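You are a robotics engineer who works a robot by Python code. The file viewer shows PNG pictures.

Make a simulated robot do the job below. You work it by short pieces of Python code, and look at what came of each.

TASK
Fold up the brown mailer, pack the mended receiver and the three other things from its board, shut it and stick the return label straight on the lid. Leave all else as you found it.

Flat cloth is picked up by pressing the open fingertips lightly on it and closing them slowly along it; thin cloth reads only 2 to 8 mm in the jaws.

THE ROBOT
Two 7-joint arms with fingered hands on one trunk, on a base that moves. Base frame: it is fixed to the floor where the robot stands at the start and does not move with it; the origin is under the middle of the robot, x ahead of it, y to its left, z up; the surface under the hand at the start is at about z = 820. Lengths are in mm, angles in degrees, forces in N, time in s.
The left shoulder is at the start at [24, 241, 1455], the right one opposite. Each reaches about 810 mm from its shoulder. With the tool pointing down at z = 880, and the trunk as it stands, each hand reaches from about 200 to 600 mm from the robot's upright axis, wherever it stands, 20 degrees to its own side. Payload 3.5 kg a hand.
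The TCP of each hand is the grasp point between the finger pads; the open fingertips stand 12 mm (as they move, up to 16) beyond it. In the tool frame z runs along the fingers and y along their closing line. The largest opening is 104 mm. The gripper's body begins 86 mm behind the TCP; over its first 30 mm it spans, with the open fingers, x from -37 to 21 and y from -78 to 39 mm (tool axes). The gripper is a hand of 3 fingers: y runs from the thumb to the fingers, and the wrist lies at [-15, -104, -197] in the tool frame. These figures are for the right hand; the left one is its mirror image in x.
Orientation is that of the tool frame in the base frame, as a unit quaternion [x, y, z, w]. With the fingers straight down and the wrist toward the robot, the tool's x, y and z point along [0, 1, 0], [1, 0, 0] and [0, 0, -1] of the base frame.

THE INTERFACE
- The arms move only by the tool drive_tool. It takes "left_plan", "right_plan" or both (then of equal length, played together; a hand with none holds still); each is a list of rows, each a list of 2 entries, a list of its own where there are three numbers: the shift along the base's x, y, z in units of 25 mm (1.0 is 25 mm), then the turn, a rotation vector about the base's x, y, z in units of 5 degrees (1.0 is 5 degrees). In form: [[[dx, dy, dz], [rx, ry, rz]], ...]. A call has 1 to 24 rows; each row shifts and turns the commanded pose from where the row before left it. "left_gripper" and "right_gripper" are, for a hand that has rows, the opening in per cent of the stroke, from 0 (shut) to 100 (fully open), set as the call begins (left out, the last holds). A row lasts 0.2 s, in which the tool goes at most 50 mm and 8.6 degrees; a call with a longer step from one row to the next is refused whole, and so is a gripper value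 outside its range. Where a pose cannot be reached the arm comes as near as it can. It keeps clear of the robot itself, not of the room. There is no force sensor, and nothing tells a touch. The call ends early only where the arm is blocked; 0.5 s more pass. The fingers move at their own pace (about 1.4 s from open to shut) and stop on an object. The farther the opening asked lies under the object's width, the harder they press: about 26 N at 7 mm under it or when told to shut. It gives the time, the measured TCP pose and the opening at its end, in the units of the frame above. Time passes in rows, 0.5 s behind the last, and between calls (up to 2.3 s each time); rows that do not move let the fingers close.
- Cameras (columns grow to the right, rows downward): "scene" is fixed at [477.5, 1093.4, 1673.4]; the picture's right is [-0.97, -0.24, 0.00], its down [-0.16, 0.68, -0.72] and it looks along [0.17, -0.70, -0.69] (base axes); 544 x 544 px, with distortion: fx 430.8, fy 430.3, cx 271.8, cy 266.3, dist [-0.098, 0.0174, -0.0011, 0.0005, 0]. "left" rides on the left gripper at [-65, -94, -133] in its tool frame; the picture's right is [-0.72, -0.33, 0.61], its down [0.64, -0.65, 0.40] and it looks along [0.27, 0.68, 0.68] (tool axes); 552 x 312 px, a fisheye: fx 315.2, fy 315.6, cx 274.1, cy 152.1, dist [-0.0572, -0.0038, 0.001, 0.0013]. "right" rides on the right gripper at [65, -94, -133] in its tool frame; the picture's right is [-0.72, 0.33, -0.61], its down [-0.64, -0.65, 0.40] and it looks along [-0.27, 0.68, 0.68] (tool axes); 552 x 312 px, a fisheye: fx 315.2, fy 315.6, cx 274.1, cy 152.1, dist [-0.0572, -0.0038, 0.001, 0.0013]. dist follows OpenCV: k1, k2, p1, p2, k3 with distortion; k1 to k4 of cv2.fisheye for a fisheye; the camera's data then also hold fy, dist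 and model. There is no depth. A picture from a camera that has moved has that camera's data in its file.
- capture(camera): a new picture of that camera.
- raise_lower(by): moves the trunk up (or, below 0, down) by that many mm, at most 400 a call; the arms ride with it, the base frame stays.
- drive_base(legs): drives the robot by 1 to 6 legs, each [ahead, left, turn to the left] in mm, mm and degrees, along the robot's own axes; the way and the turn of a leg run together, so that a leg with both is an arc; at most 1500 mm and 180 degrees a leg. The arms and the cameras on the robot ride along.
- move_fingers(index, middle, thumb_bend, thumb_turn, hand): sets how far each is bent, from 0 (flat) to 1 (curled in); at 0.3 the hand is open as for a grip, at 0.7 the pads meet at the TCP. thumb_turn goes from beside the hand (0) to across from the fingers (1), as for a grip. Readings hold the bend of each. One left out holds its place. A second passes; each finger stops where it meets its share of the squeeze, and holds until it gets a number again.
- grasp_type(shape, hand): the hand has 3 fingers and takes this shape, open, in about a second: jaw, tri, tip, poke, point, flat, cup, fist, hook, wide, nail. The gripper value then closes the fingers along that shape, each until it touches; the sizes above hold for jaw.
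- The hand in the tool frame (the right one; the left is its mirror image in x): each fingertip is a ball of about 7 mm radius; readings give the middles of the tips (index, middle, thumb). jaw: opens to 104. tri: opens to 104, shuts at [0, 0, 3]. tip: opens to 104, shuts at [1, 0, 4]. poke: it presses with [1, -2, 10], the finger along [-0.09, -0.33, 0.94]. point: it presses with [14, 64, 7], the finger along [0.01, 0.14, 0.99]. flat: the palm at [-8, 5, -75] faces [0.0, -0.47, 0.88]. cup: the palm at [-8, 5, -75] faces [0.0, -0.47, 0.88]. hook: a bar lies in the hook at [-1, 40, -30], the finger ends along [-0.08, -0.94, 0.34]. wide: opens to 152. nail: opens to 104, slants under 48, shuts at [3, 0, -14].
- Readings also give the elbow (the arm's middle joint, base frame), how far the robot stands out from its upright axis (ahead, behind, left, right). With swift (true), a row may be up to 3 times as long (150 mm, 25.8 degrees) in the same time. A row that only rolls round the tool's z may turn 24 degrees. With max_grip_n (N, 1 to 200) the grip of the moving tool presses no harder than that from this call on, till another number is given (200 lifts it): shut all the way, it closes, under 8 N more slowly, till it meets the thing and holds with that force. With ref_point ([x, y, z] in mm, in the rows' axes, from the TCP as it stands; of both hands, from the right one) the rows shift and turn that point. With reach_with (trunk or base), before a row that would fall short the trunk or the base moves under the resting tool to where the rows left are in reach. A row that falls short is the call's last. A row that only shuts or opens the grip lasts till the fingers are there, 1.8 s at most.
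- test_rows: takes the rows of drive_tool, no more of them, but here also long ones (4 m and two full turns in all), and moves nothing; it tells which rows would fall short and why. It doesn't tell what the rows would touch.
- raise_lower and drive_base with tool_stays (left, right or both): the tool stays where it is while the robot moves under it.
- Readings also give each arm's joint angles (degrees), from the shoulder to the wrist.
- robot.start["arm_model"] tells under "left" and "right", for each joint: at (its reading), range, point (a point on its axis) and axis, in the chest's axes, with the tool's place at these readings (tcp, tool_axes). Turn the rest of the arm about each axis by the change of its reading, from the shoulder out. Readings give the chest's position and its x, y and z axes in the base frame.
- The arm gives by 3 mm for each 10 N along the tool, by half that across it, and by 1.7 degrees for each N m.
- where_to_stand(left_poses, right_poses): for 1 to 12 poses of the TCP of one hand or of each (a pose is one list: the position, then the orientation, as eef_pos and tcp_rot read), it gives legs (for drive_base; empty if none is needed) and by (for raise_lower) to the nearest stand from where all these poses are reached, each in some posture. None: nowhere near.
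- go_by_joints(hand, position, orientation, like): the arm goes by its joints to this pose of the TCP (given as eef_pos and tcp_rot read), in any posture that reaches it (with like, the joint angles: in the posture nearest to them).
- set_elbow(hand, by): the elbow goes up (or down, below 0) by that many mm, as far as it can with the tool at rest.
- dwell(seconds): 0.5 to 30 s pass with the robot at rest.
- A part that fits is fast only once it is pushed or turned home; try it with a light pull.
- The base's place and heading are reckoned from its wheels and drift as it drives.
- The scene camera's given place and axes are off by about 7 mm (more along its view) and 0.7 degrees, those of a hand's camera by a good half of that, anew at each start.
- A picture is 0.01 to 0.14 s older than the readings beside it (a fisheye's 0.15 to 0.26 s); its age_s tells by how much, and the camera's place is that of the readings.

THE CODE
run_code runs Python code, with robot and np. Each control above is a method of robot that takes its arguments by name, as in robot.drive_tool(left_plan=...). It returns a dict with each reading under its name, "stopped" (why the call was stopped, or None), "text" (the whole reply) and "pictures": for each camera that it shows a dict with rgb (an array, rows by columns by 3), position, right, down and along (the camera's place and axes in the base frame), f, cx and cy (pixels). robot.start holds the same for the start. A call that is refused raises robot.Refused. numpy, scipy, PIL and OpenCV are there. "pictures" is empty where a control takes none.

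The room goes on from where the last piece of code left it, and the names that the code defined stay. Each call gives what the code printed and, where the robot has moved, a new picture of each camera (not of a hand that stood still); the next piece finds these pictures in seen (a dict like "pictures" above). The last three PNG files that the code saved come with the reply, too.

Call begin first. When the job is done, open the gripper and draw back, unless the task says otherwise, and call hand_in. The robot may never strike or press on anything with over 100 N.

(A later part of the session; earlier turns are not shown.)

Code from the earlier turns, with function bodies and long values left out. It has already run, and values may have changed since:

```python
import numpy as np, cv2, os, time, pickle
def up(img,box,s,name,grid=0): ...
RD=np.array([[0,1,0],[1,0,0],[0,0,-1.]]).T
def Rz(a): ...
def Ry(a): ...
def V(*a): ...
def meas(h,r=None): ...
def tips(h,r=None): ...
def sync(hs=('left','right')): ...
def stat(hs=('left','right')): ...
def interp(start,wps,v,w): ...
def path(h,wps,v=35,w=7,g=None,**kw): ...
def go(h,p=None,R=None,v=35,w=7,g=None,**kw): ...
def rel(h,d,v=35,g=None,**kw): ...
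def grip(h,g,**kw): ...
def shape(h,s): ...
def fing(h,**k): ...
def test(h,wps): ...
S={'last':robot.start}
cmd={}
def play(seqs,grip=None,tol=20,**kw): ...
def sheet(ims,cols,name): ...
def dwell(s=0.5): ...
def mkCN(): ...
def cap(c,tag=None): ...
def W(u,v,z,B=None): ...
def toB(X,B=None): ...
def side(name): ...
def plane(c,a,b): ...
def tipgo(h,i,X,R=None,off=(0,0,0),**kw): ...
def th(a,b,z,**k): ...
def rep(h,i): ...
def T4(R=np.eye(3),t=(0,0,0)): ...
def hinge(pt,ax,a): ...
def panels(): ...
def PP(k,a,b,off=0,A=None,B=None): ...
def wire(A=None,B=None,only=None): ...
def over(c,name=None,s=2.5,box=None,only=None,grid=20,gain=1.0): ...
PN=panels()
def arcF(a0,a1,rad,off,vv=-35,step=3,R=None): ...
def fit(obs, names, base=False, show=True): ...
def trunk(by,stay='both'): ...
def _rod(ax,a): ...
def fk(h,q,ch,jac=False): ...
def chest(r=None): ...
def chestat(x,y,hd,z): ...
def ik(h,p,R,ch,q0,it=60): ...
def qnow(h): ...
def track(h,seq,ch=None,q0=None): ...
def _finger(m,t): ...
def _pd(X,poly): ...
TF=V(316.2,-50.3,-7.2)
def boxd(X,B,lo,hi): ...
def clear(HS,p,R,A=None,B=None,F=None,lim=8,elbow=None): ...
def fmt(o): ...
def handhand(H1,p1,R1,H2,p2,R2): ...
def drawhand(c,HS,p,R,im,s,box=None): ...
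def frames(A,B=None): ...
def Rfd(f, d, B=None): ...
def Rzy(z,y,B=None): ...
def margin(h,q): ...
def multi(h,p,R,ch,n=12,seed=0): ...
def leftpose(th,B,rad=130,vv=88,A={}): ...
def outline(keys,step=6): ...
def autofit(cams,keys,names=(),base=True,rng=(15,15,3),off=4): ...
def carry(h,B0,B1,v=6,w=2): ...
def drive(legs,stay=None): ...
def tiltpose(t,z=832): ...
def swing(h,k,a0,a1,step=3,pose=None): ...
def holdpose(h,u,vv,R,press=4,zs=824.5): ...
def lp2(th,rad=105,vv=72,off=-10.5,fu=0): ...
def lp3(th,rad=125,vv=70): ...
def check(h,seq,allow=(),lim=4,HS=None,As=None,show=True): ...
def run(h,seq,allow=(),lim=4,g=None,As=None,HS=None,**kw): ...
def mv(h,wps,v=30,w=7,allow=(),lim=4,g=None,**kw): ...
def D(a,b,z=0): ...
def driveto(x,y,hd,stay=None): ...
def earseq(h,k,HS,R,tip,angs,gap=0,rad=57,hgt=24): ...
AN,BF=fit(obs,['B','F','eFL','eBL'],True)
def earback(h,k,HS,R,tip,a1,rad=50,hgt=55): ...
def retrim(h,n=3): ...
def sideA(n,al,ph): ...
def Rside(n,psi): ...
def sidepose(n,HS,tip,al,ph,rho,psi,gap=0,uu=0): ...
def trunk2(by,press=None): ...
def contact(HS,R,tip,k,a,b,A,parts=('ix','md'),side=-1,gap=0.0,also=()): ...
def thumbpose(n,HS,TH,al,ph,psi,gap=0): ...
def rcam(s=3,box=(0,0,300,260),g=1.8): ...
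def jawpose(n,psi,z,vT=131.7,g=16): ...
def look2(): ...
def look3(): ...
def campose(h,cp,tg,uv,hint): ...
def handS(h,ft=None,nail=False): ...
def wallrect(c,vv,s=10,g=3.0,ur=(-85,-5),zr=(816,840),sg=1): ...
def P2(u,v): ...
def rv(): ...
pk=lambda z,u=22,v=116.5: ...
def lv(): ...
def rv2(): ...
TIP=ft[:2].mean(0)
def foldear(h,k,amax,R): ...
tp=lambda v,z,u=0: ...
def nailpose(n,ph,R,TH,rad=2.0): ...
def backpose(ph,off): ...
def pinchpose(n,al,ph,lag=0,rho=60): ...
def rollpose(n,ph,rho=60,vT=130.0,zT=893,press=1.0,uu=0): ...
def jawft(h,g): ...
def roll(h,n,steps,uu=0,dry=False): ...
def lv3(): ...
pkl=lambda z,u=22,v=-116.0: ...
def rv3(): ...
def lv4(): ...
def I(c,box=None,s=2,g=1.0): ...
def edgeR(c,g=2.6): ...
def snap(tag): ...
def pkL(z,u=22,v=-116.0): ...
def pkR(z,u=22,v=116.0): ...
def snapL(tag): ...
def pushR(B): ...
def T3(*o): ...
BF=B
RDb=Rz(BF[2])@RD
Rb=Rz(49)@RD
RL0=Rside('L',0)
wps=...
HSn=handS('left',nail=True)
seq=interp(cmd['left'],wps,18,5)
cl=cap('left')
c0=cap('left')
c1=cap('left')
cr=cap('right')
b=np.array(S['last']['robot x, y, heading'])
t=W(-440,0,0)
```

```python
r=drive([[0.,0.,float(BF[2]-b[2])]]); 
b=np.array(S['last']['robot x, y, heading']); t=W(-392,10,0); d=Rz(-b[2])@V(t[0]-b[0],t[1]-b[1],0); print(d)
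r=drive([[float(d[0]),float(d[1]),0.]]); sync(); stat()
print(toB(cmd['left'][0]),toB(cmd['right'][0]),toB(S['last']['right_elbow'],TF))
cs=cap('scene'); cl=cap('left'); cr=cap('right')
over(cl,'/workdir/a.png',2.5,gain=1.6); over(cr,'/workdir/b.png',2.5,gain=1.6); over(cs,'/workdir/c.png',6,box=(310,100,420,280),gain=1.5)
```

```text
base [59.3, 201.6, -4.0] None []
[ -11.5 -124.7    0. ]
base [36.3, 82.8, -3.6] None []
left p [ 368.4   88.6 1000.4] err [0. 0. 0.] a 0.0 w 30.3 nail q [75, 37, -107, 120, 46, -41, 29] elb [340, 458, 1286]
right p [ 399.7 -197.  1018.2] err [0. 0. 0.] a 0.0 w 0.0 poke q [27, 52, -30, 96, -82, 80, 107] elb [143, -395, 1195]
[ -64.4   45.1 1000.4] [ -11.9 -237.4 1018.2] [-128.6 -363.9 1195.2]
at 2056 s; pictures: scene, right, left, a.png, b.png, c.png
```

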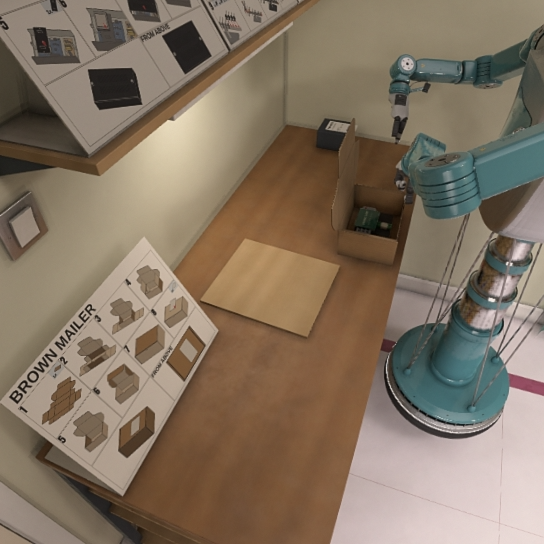

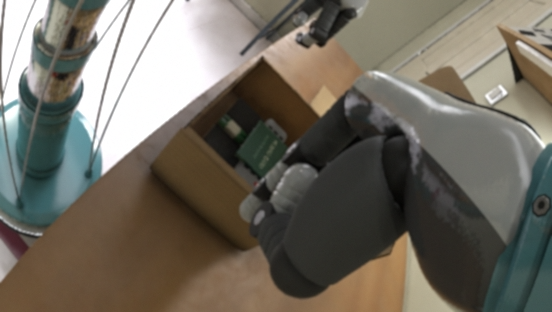

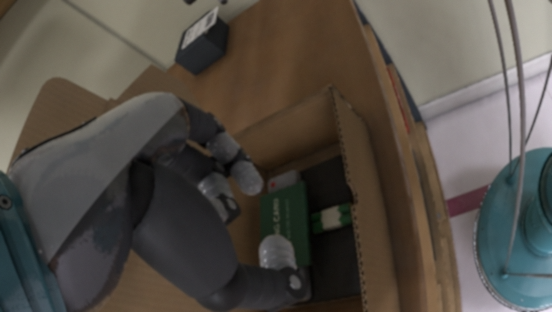

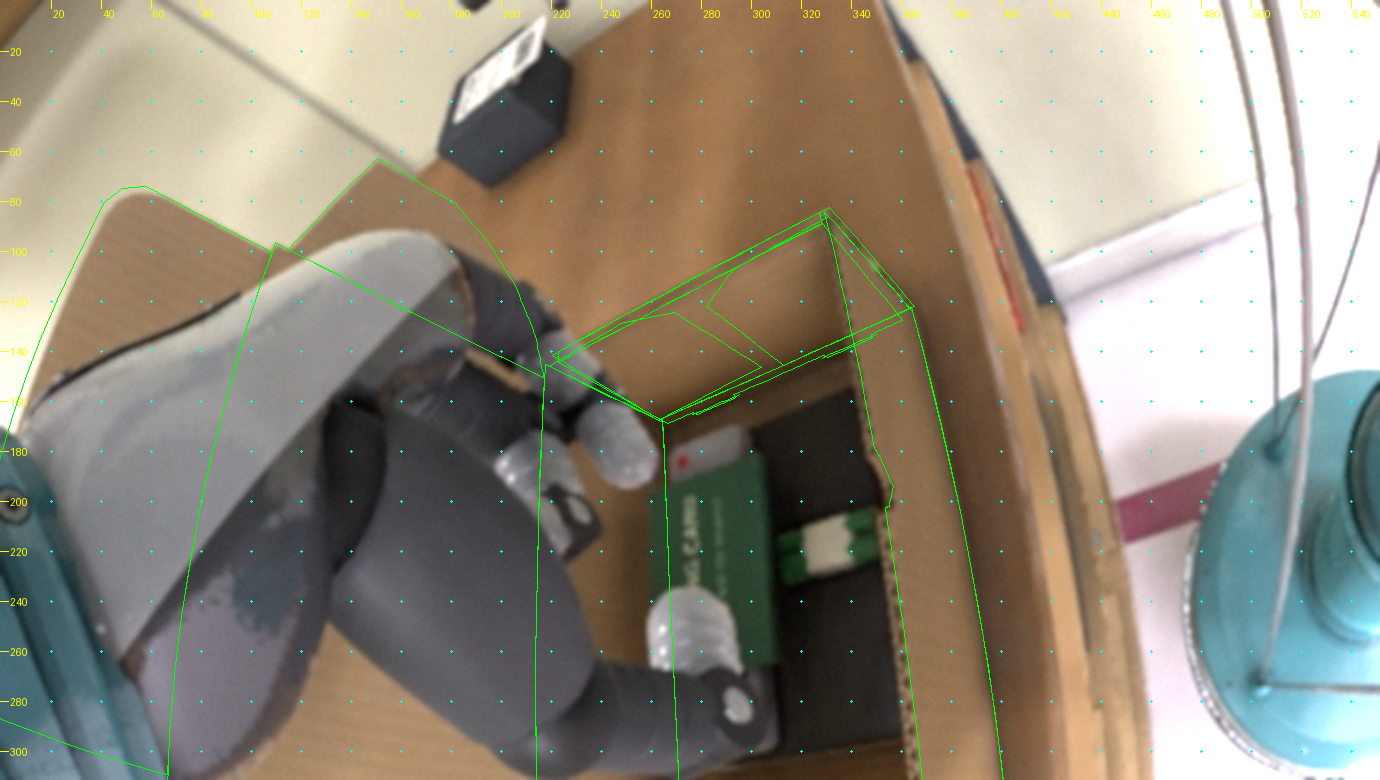

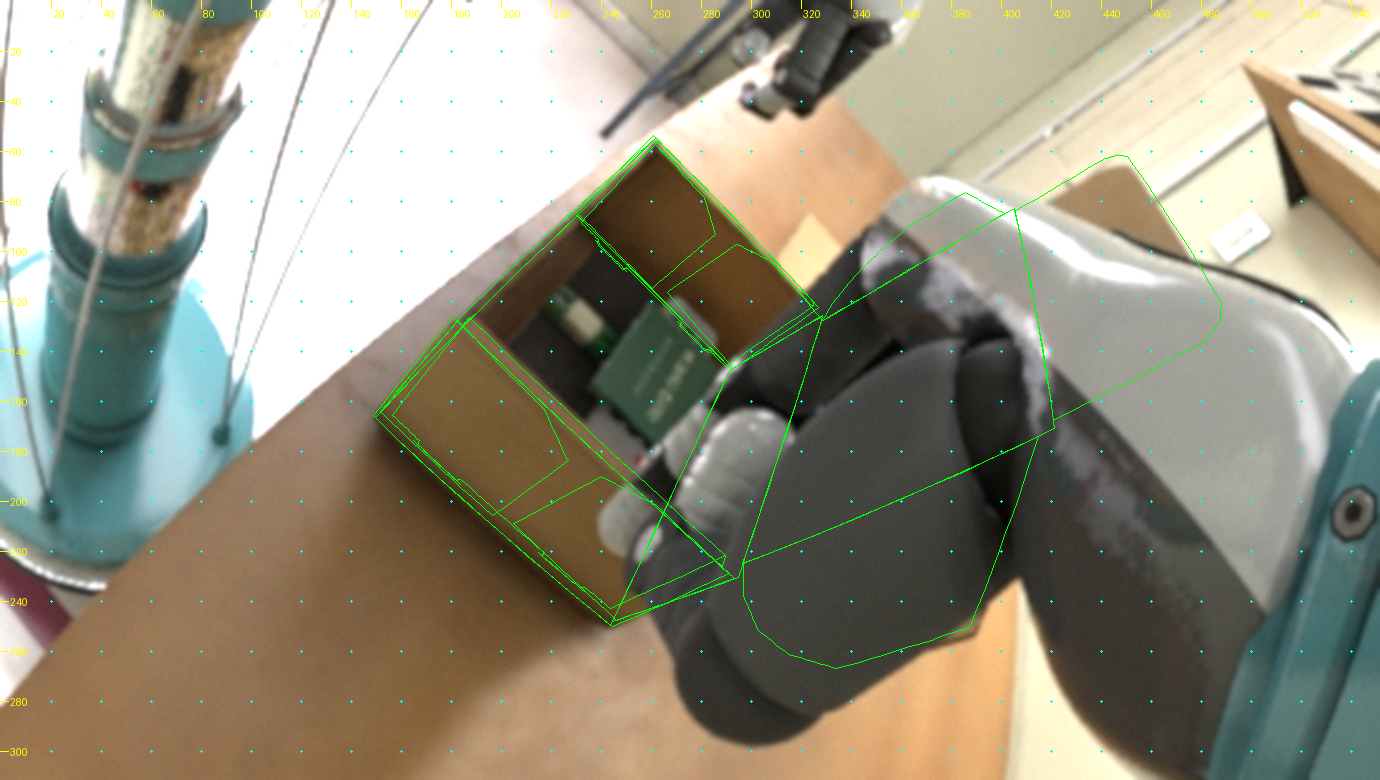

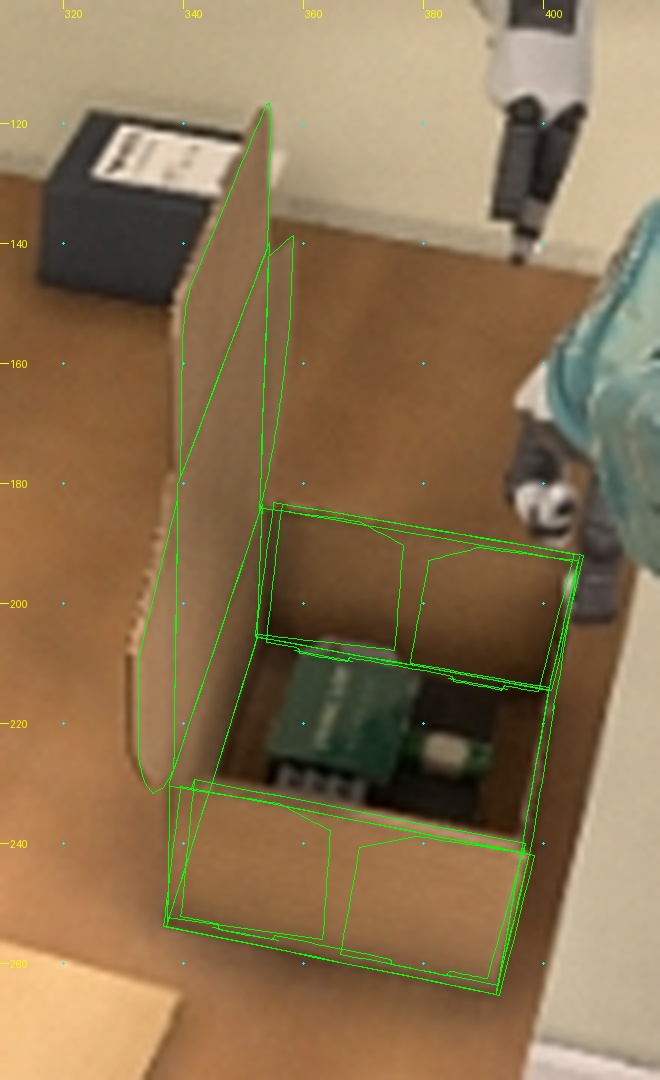

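```python
A,B=fit([(cl,(332,85),'F',-168,-121),(cl,(151,63.5),'dR',286,-192),(cl,(111,99),'lid',321,-112.5),(cr,(262,55),'F',-168,121),(cr,(150,167),'base',-81,-123.5),(cr,(244,251),'base',81,-123.5),(cr,(449,64.5),'tuck',398,100),(cl,(49,77.5),'tuck',398,-100)],['B'],True)
BF=B; AN.update(A)
mv('left',[(W(-60,170,1030),Rside('L',20))],v=30)
mv('right',[(W(-40,-200,1060),Rside('R',20))],v=30)
for h in ('left','right'):
    r=shape(h,'point'); print(h,r[h+'_fingertips'],r[h+'_bend'],r[h+'_grip_width'])
cl=cap('left'); cr=cap('right')
im=drawhand(cl,handS('right'),*meas('right'),I(cl,None,2.5),2.5); im.save('/workdir/a.png'); I(cr,None,2.5).save('/workdir/b.png')
```

```text
{'B': 84.5} [429.5  38.9  -4.7] res [2.  1.  2.5 0.3 2.3 0.8 0.4 1.5]
left ik 0 margin 23 hands (219, 'ix1', 'md1') | 
right ik 0 margin 37 hands (299, 'md1', 'ix1') | 
left [[-14.2, 65.5, -0.8], [10.1, -7.1, -55.2], [-18.8, 33.5, -28.3]] [0.27, 0.98, 0.99, 0.6] 0.0
right [[13.8, 64.3, -1.2], [-10.6, -8.6, -51.3], [17.8, 32.9, -26.6]] [0.28, 0.96, 0.98, 0.62] 0.0
at 2062 s; pictures: scene, right, left, a.png, b.png
```

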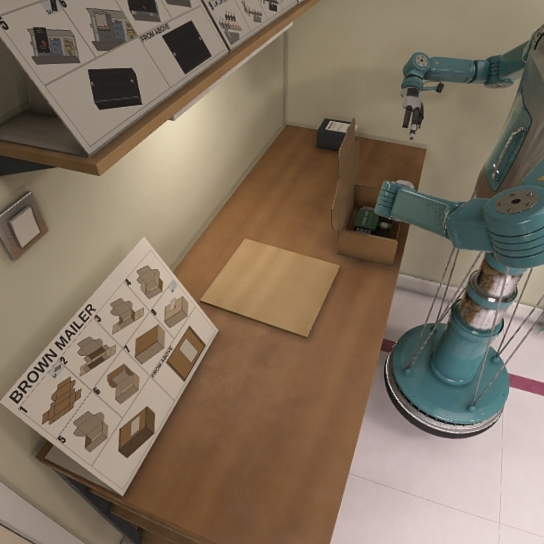

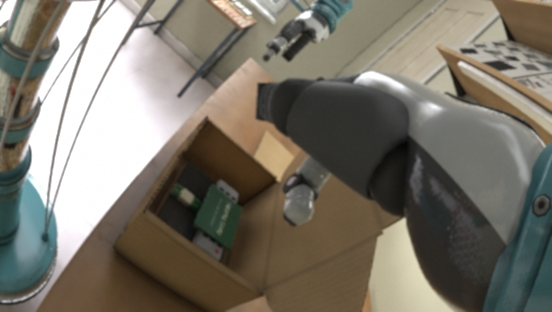

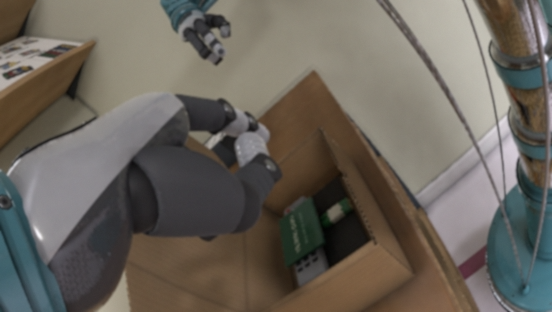

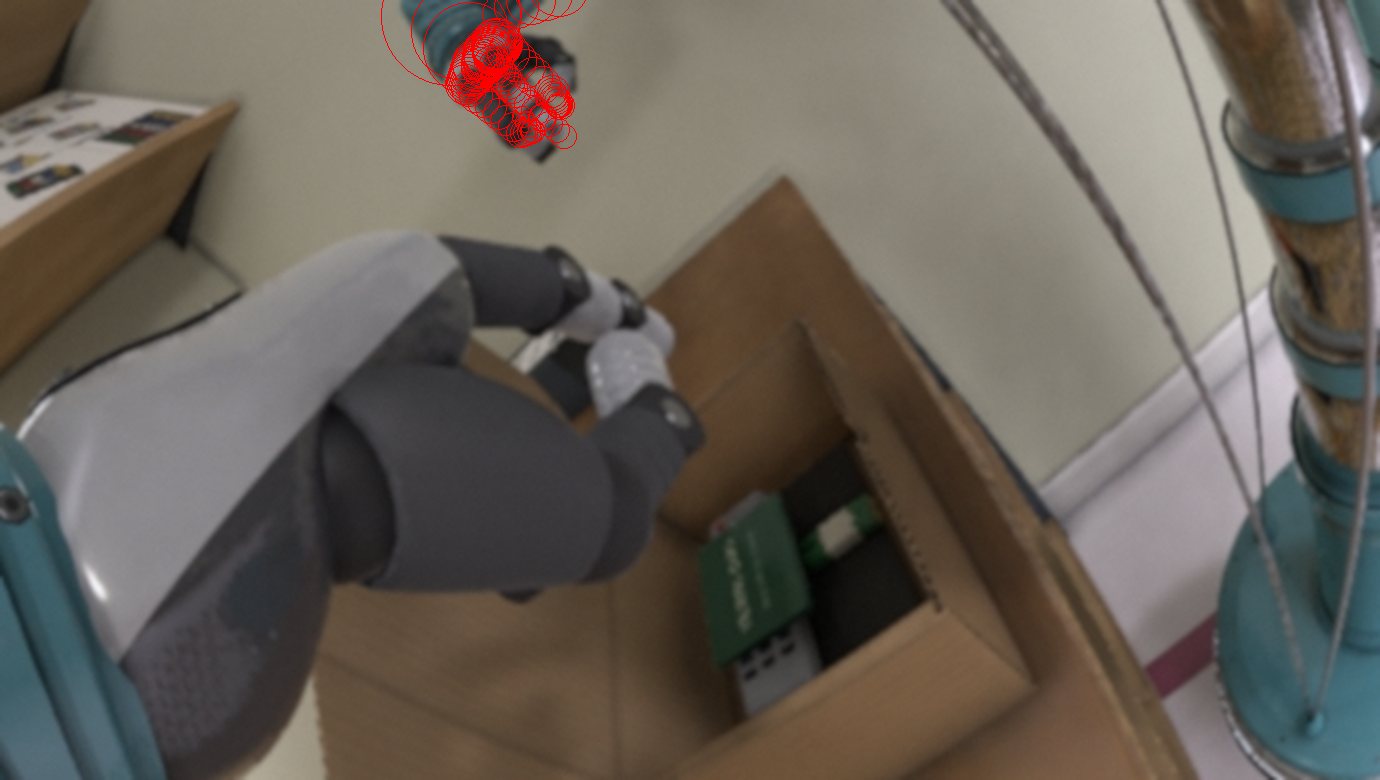

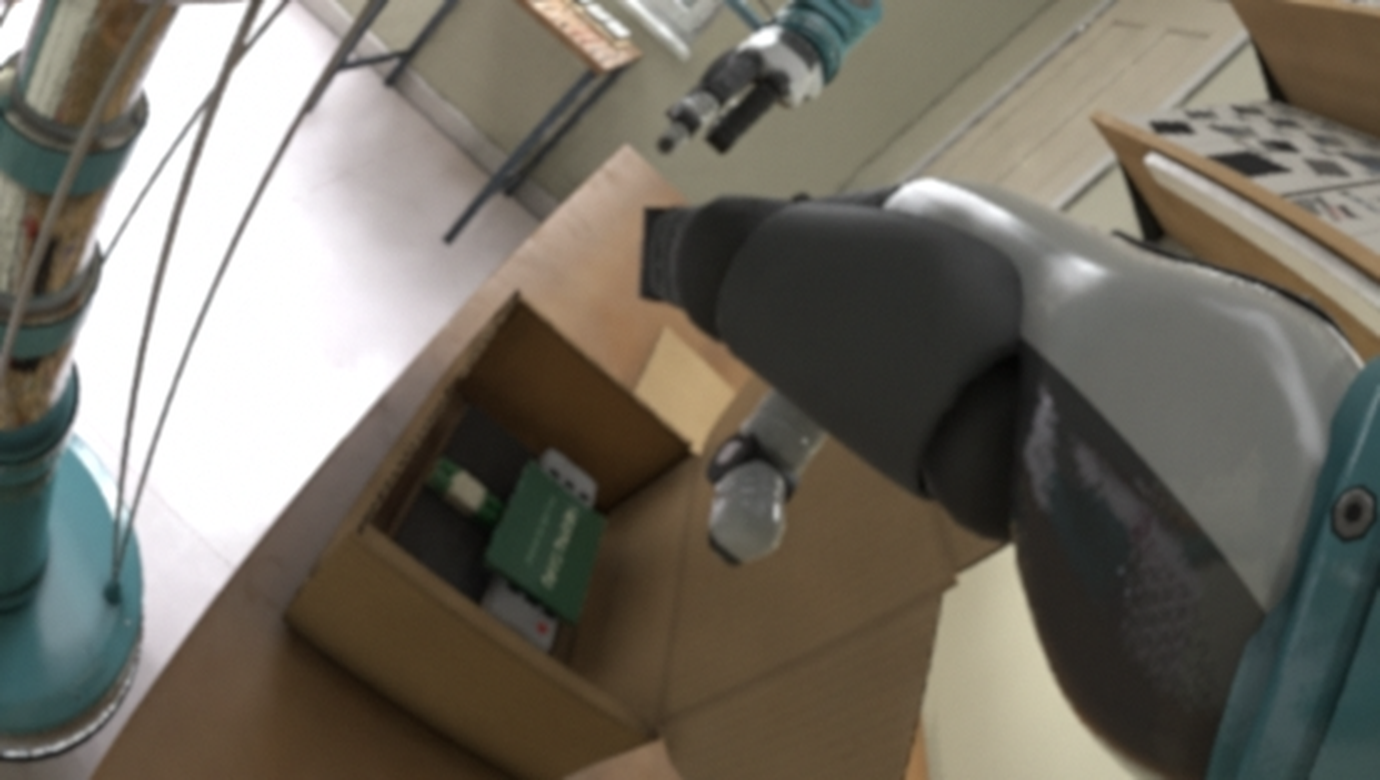

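```python
dwell(1)
for h in ('left','right'):
    print(h,S['last'][h+'_fingertips'],S['last'][h+'_bend'])
for h in ('left','right'):
    r=fing(h,thumb_turn=1.0,thumb_bend=0.92,middle=0.95,index=0.25)
dwell(1)
for h in ('left','right'):
    print(h,S['last'][h+'_fingertips'],S['last'][h+'_bend'])
cl=cap('left'); cr=cap('right')
sheet([drawhand(cl,handS('right'),*meas('right'),I(cl,(150,0,280,90),7),7,(150,0)),drawhand(cr,handS('left'),*meas('left'),I(cr,(240,0,370,90),7),7,(240,0)),I(cl,None,1.6),I(cr,None,1.6)],2,'/workdir/a.png')
```

```text
left [[-14.3, 61.6, 0.0], [9.6, -6.7, -59.1], [-17.3, 30.1, -26.5]] [0.29, 1.0, 0.98, 0.87]
right [[15.2, 62.2, 0.1], [-10.1, -7.2, -57.8], [16.6, 31.2, -27.9]] [0.29, 1.0, 0.99, 0.88]
left [[-7.5, 66.0, 0.2], [10.0, -10.6, -49.4], [-8.7, 29.4, -22.9]] [0.26, 0.95, 0.97, 0.95]
right [[7.8, 61.9, 1.0], [-9.9, -10.5, -49.6], [8.7, 28.6, -22.9]] [0.27, 0.95, 0.97, 0.95]
at 2066 s; pictures: scene, right, left, a.png
```

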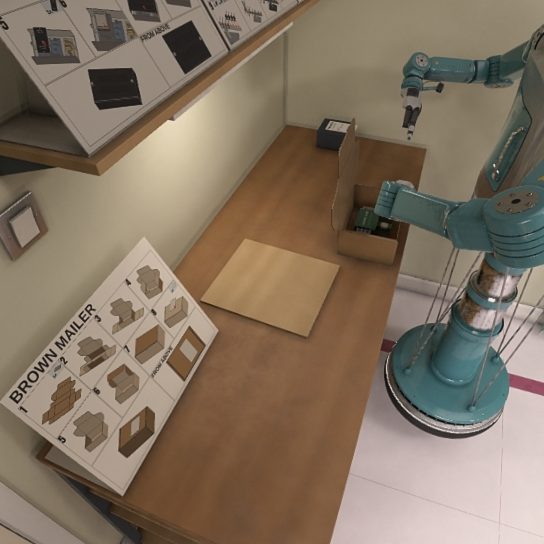

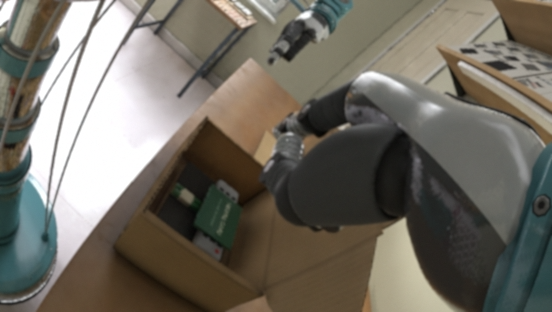

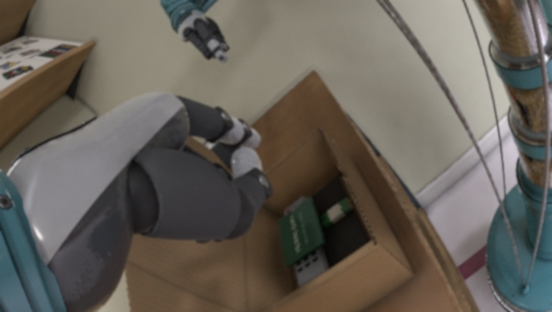

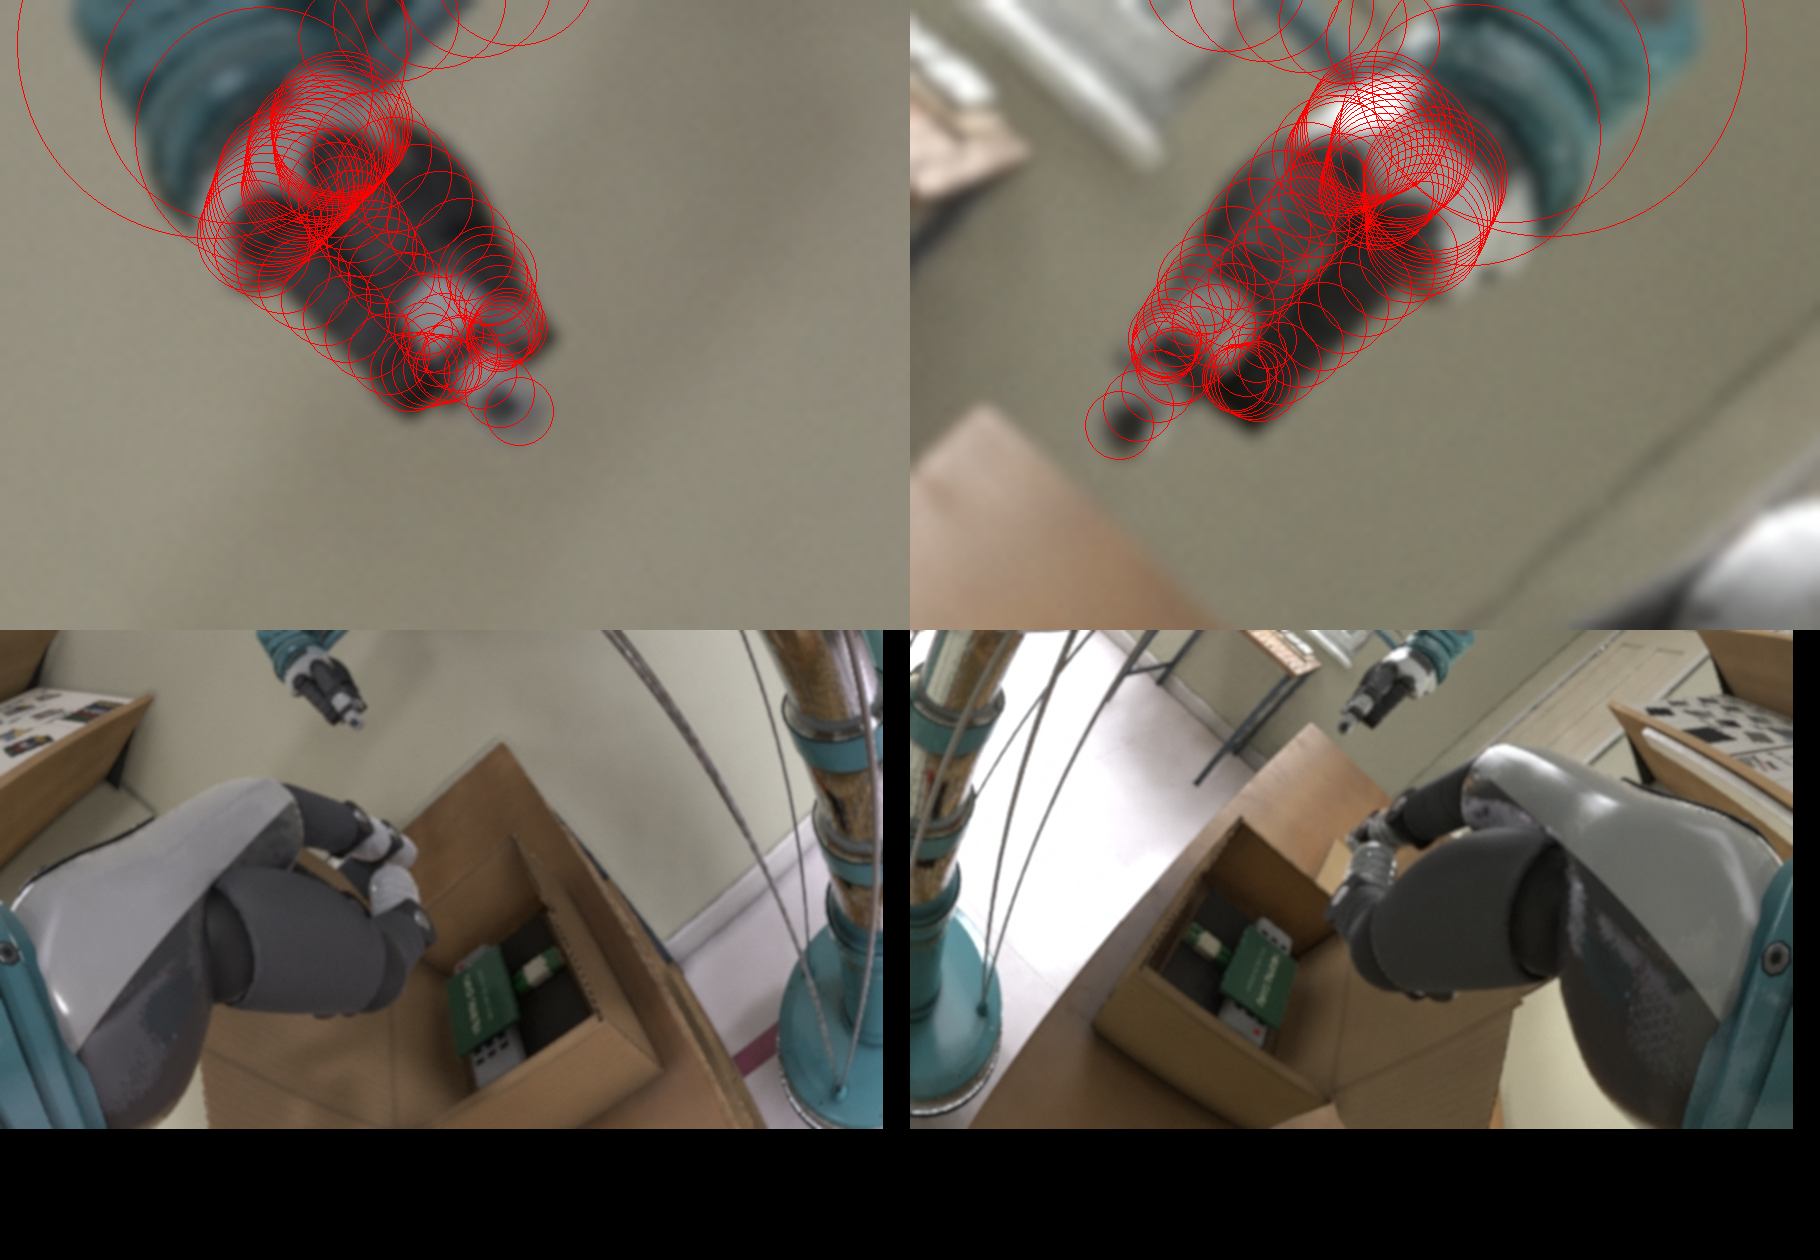

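```python
print({k:PN[k][1] for k in ('B','lid','tuck','dL','dR')})
def tipat(h,k,a,b,A,side,R,gap=0.0,tip=None):
    T=frames(dict(AN,**A))[k]; X=(T@V(a,b,-1.2+side*(8.35+gap),1))[:3]
    return X-R@(TIP[h] if tip is None else tip),R
TIP={h:np.array(S['last'][h+'_fingertips'][0]) for h in ('left','right')}
def Rpt(n,psi,yaw=0,lean=0):
    s=1 if n=='L' else -1
    return Rz(BF[2])@Rz(s*yaw)@Ry(lean)@Rz(-BF[2])@Rside(n,psi)
AN.setdefault('tuck',0); AN.setdefault('dR',0)
HR=handS('right'); HL=handS('left')
Rb_=Rpt('L',60,25); pbk=tipat('left','lid',278,60,{},1,Rb_)
print('backstop',toB(pbk[0]),fmt(clear(HL,*pbk,lim=15)))
for b_ in (90,110,125,135): print(b_,fmt(clear(HL,*pbk,A=dict(AN,tuck=b_),lim=15)))
def tpose(b_,v=20,gap=0):
    R=Rpt('R',15,0,np.interp(b_,[0,50,135],[14,0,-15])); return tipat('right','tuck',321+np.interp(b_,[0,135],[66,54]),v,{'tuck':b_},-1,R,gap)
for b_ in (0,20,45,70,90,115,135):
    p,R=tpose(b_); print(b_,toB(p),fmt(clear(HR,p,R,A=dict(AN,tuck=b_),lim=12)),handhand(HR,p,R,HL,*pbk))
seq=[tpose(b_) for b_ in range(0,136,15)]
for (q,e,P) in track('right',interp(cmd['right'],[seq[0]],30,7)+seq)[-10:]: print(q.round(),round(e),toB(P[3],TF).round())
for (q,e,P) in track('left',interp(cmd['left'],[pbk],30,7))[-1:]: print(q.round(),round(e),toB(P[3],TF).round())
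```

```text
{'B': (79.5, 0, 0), 'lid': (166.5, 0, 0), 'tuck': (321, 0, 0), 'dL': (0, 112.5, 0), 'dR': (0, -112.5, 0)}
backstop [ 84.2  93.2 965.2] ix3/lid:0 md1/dL:0 md2/dL:0 md1/lid:0 md2/lid:0 ix2/lid:6 md3/dL:7 md3/lid:12 palm/dL:13
90 ix3/lid:0 md1/dL:0 md2/dL:0 md1/lid:0 md2/lid:0 ix2/lid:6 md3/dL:7 md3/lid:12 palm/dL:13
110 ix3/lid:0 md1/dL:0 md2/dL:0 md1/lid:0 md2/lid:0 ix2/lid:6 md3/dL:7 ix1/tuck:8 ix2/tuck:9
125 ix1/tuck:-3 ix2/tuck:-0 ix3/lid:0 md1/dL:0 md2/dL:0 md1/lid:0 md2/lid:0 ix2/lid:6 md3/dL:7
135 ix1/tuck:-10 ix2/tuck:-7 ix3/lid:0 md1/dL:0 md2/dL:0 md1/lid:0 md2/lid:0 ix2/lid:6 ix3/tuck:7
0 [ 122.4  -40.  1112.7] th2/tuck:-1 ix3/tuck:0 th3/tuck:0 ix2/tuck:2 th1/tuck:4 (101, 'ix3', 'ix2')
20 [ 101.4  -40.  1112.9] ix3/tuck:0 th2/tuck:3 th3/tuck:4 ix2/tuck:6 th1/tuck:8 (96, 'ix3', 'ix2')
45 [  78.   -40.  1103.1] ix3/tuck:0 th2/tuck:7 th3/tuck:8 ix2/tuck:10 (88, 'ix3', 'ix2')
70 [  61.5  -40.  1084.2] ix3/tuck:0 th2/tuck:11 th3/tuck:12 (76, 'ix3', 'ix2')
90 [  55.4  -40.  1065.5] ix3/tuck:0 (67, 'ix3', 'ix2')
115 [  57.5  -40.  1041.6] ix3/tuck:0 (54, 'ix3', 'ix3')
135 [  66.4  -40.  1024.9] ix3/tuck:0 md2/tuck:9 md3/tuck:9 md1/tuck:12 (42, 'ix3', 'ix3')
[ 65.  17. -49.  53. -79.  83. 123.] 0 [  30. -192. 1248.]
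[ 62.  22. -50.  66. -80.  79. 126.] 0 [  17. -219. 1235.]
[ 59.  26. -50.  77. -81.  74. 128.] 0 [   5. -240. 1224.]
[ 56.  29. -51.  85. -84.  70. 129.] 0 [  -8. -257. 1216.]
[ 53.  32. -51.  90. -86.  66. 130.] 0 [ -19. -269. 1208.]
[ 50.  33. -52.  94. -89.  63. 129.] 0 [ -29. -277. 1201.]
[ 48.  34. -53.  96. -91.  60. 127.] 0 [ -37. -282. 1194.]
[ 46.  35. -53.  97. -93.  57. 125.] 0 [ -44. -285. 1188.]
[ 44.  35. -53.  96. -94.  54. 122.] 0 [ -49. -285. 1182.]
[ 43.  34. -54.  95. -95.  52. 119.] 0 [ -52. -282. 1177.]
[  22.   19.  -30.   56.  142.  -60. -121.] 0 [-156.  431. 1101.]
at 2066 s; pictures: none, as the robot has not moved
```

```python
Rb_=Rpt('L',55,40); bk=lambda gap:tipat('left','lid',275,45,{},1,Rb_,gap)
pbk=bk(0)
for b_ in (0,100,120,135): print(b_,fmt(clear(HL,*pbk,A=dict(AN,tuck=b_),lim=15)))
def tpose(b_,v=20,gap=0):
    R=Rpt('R',8,0,np.interp(b_,[0,50,135],[22,4,-15])); return tipat('right','tuck',321+np.interp(b_,[0,135],[67,55]),v,{'tuck':b_},-1,R,gap)
for b_ in (0,20,45,70,90,115,135):
    p,R=tpose(b_); print(b_,toB(p),fmt(clear(HR,p,R,A=dict(AN,tuck=b_),lim=12)),handhand(HR,p,R,HL,*pbk))
p0,R0=tpose(0,gap=8)
wr=[(W(0,-150,1190),Rpt('R',15)),(p0+V(0,0,45),R0),(p0,R0)]
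print(test('right',wr)); print(check('right',interp(cmd['right'],wr,30,7)))
wl=[(bk(40)[0],Rb_),bk(6)]
print(test('left',wl)); print(check('left',interp(cmd['left'],wl,30,7)))
```

```text
0 ix3/lid:0 ix2/lid:9
100 ix3/lid:0 ix2/lid:9 ix1/tuck:9 palm/tuck:9 ix2/tuck:13 md1/tuck:13
120 ix1/tuck:-11 palm/tuck:-4 ix2/tuck:-1 ix3/lid:0 md1/tuck:1 ix2/lid:9
135 ix1/tuck:-9 ix2/tuck:-9 md1/tuck:-5 ix3/lid:0 ix3/tuck:6 palm/tuck:8 ix2/lid:9
0 [ 123.   -41.4 1120.2] ix3/tuck:0 ix2/tuck:4 th3/tuck:5 th2/tuck:5 (97, 'ix3', 'ix2')
20 [ 101.2  -41.4 1120.6] ix3/tuck:0 ix2/tuck:7 th2/tuck:9 th3/tuck:9 (92, 'ix3', 'ix2')
45 [  77.   -41.4 1110.7] ix3/tuck:0 ix2/tuck:11 (80, 'ix3', 'ix2')
70 [  59.8  -41.4 1091.6] ix3/tuck:0 (65, 'ix3', 'ix1')
90 [  53.3  -41.4 1072.6] ix3/tuck:0 (54, 'ix3', 'ix2')
115 [  55.   -41.4 1048.4] ix3/tuck:0 (41, 'ix3', 'ix2')
135 [  63.7  -41.4 1031.4] ix3/tuck:0 (31, 'ix3', 'ix2')
every row is in reach
right fingertips at the last pose, as now bent (base frame): [[558.0, 49.0, 1130.0], [581.0, -33.0, 1160.0], [560.0, 12.0, 1148.0]]
right ik 0 margin 21 hands (205, 'ix3', 'md1') | ix3/tuck:8
True
every row is in reach
left fingertips at the last pose, as now bent (base frame): [[519.0, 77.0, 1021.0], [484.0, 156.0, 985.0], [494.0, 109.0, 1003.0]]
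left ik 0 margin 20 hands (204, 'ix3', 'ix3') | ix3/lid:6
True
at 2066 s; pictures: scene
```

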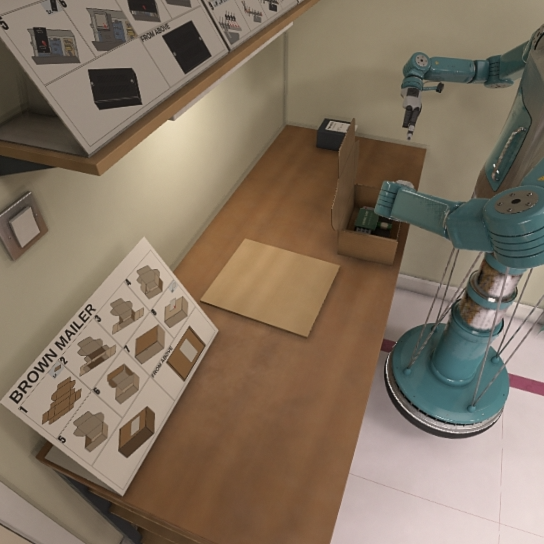

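```python
mv('right',wr,v=25)
mv('left',[(bk(40)[0],Rb_),bk(9)],v=20)
AN['B']=88.5
go('left',*bk(0),v=3)
seq=interp(cmd['right'],[tpose(0)],5,3)+[tpose(b_) for b_ in np.arange(3,46,3)]
play({'right':seq}); AN['tuck']=45; stat()
cs=cap('scene'); cl=cap('left'); cr=cap('right')
over(cl,'/workdir/a.png',2.2,gain=1.4); over(cr,'/workdir/b.png',2.2,gain=1.4); over(cs,'/workdir/c.png',6,box=(310,100,420,280),gain=1.5)
```

```text
right ik 0 margin 21 hands (205, 'ix3', 'md1') | ix3/tuck:8
left ik 0 margin 20 hands (101, 'ix2', 'ix3') | ix3/lid:9
left p [494.  112.7 965.2] err [-0.5 -0.1 -0.5] a 0.4 w 23.0 fingers q [7, 23, -30, 82, 142, -31, -122] elb [144, 419, 1087]
right p [ 482.4   -7.6 1110.2] err [ 0.1 -0.6  0.9] a 0.5 w 31.6 fingers q [55, 26, -46, 88, -92, 80, 139] elb [278, -291, 1211]
at 2077 s; pictures: scene, right, left, a.png, b.png, c.png
```

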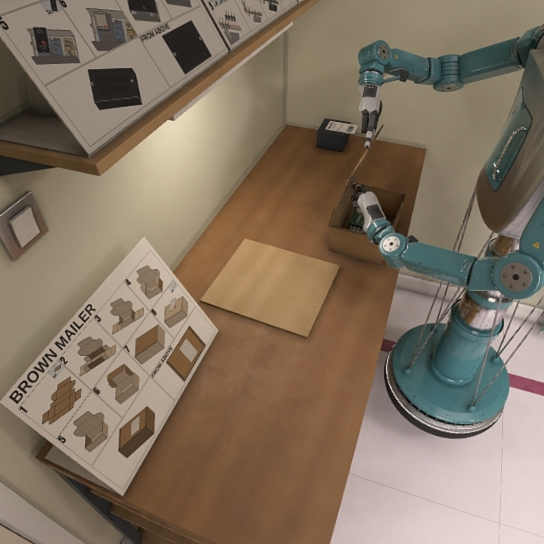

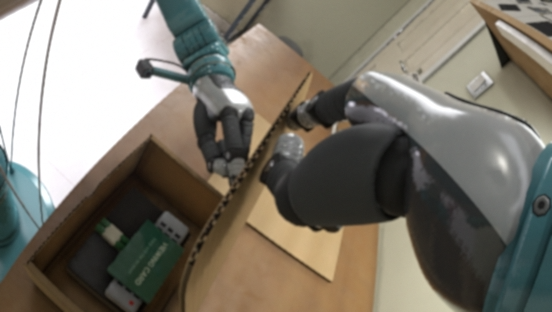

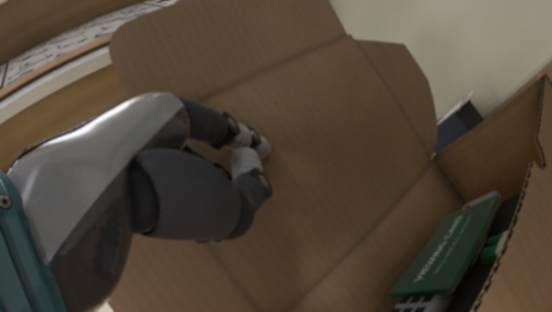

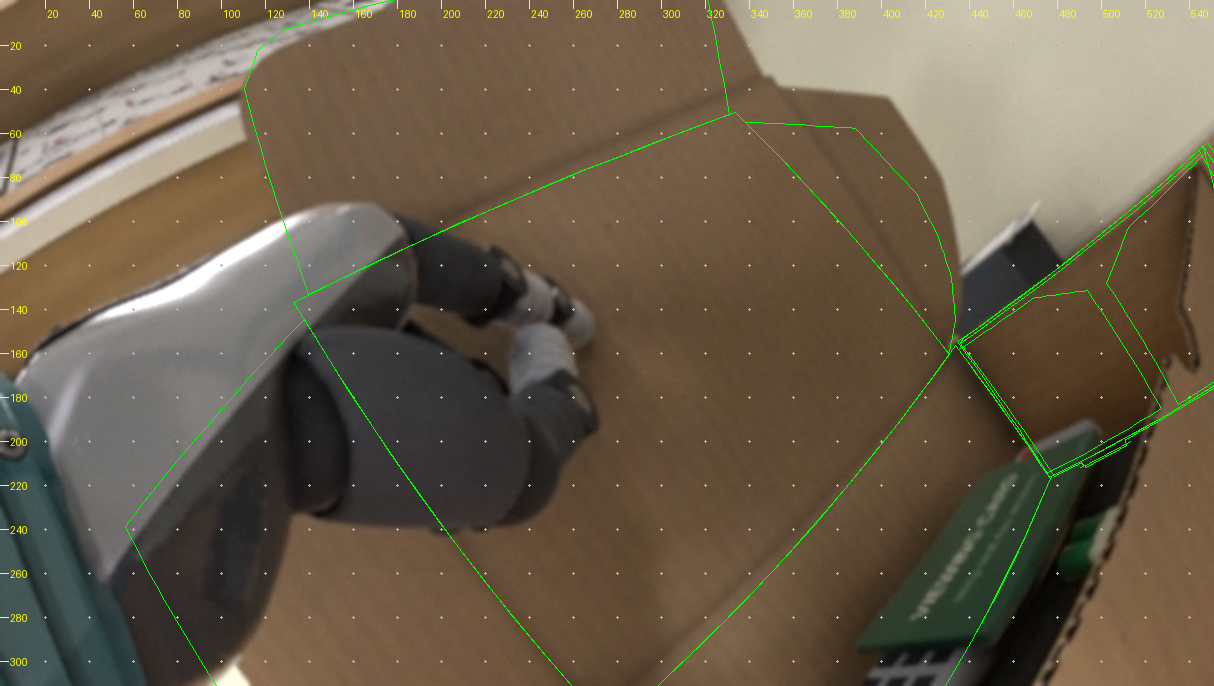

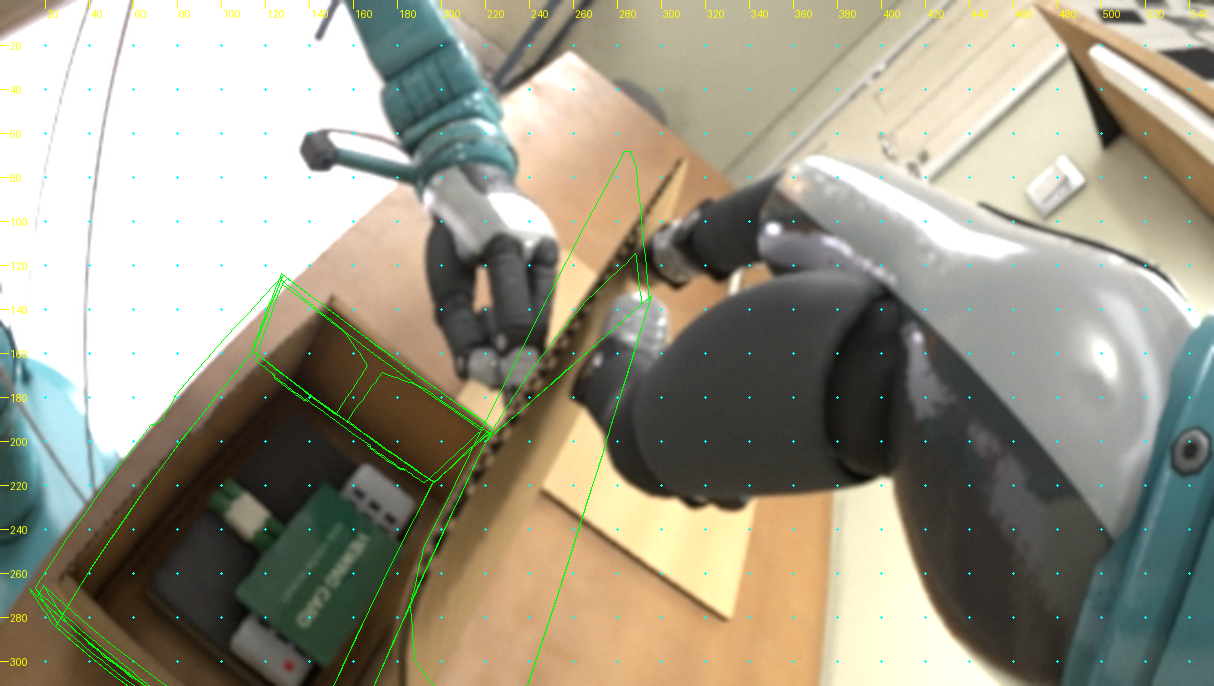

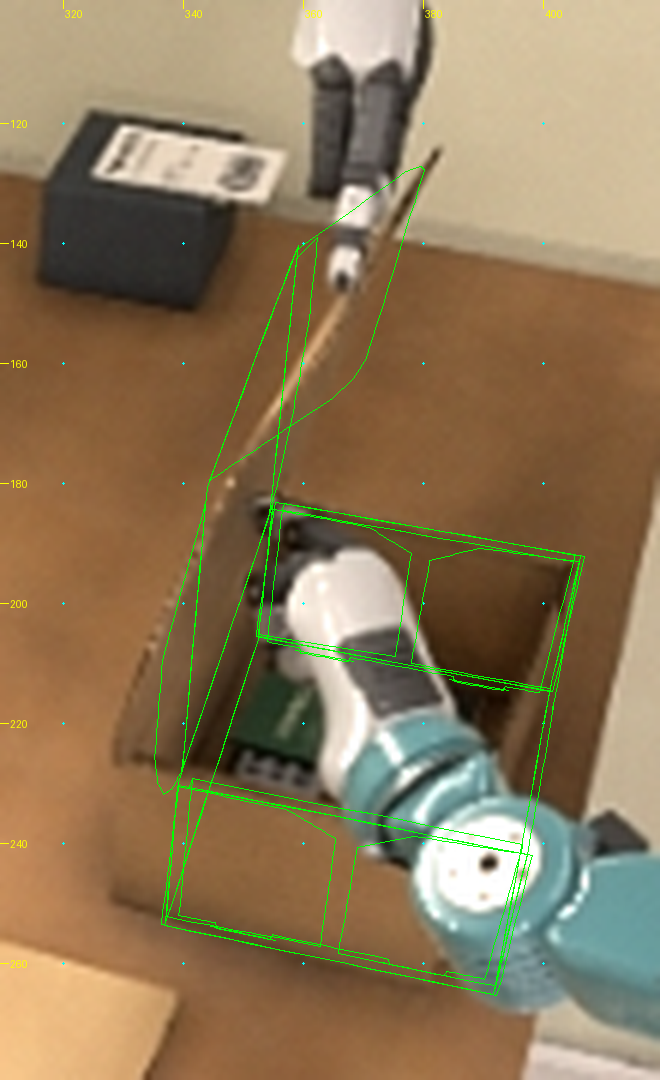

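```python
A,B=fit([(cr,(150,134),'F',-168,121),(cr,(30,261),'F',-168,-121),(cl,(545,75),'F',-168,-121),(cl,(349,34),'lid',321,-112.5),(cl,(403,43),'dR',286,-192),(cl,(436,157),'B',166.5,-121),(cs,(328,249),'base',81,123.5),(cs,(328.5,226),'oL',81,211),(cs,(383,124),'tuck',402,-90),(cs,(347.5,181),'lid',321,112.5),(cr,(310,72),'tuck',398,100)],['B','lid','tuck'],True)
BFp=BF.copy(); BF=B; AN.update(A)
over(cl,'/workdir/a.png',2.2,gain=1.4); over(cr,'/workdir/b.png',2.2,gain=1.4); over(cs,'/workdir/c.png',6,box=(310,100,420,280),gain=1.5)
print(toB(tips('left'))[0],toB(tips('right'))[0],toB([BF[0],BF[1],0],TF))
```

```text
{'B': 92.2, 'lid': 7.4, 'tuck': 13.8} [449.1  42.  -10.9] res [1.3 3.4 3.2 0.5 0.5 2.  2.4 1.1 1.2 1.8 2.1]
[  49.5   47.3 1010. ] [  31.2   26.9 1123. ] [120.3 108.2   0. ]
at 2077 s; pictures: a.png, b.png, c.png
```

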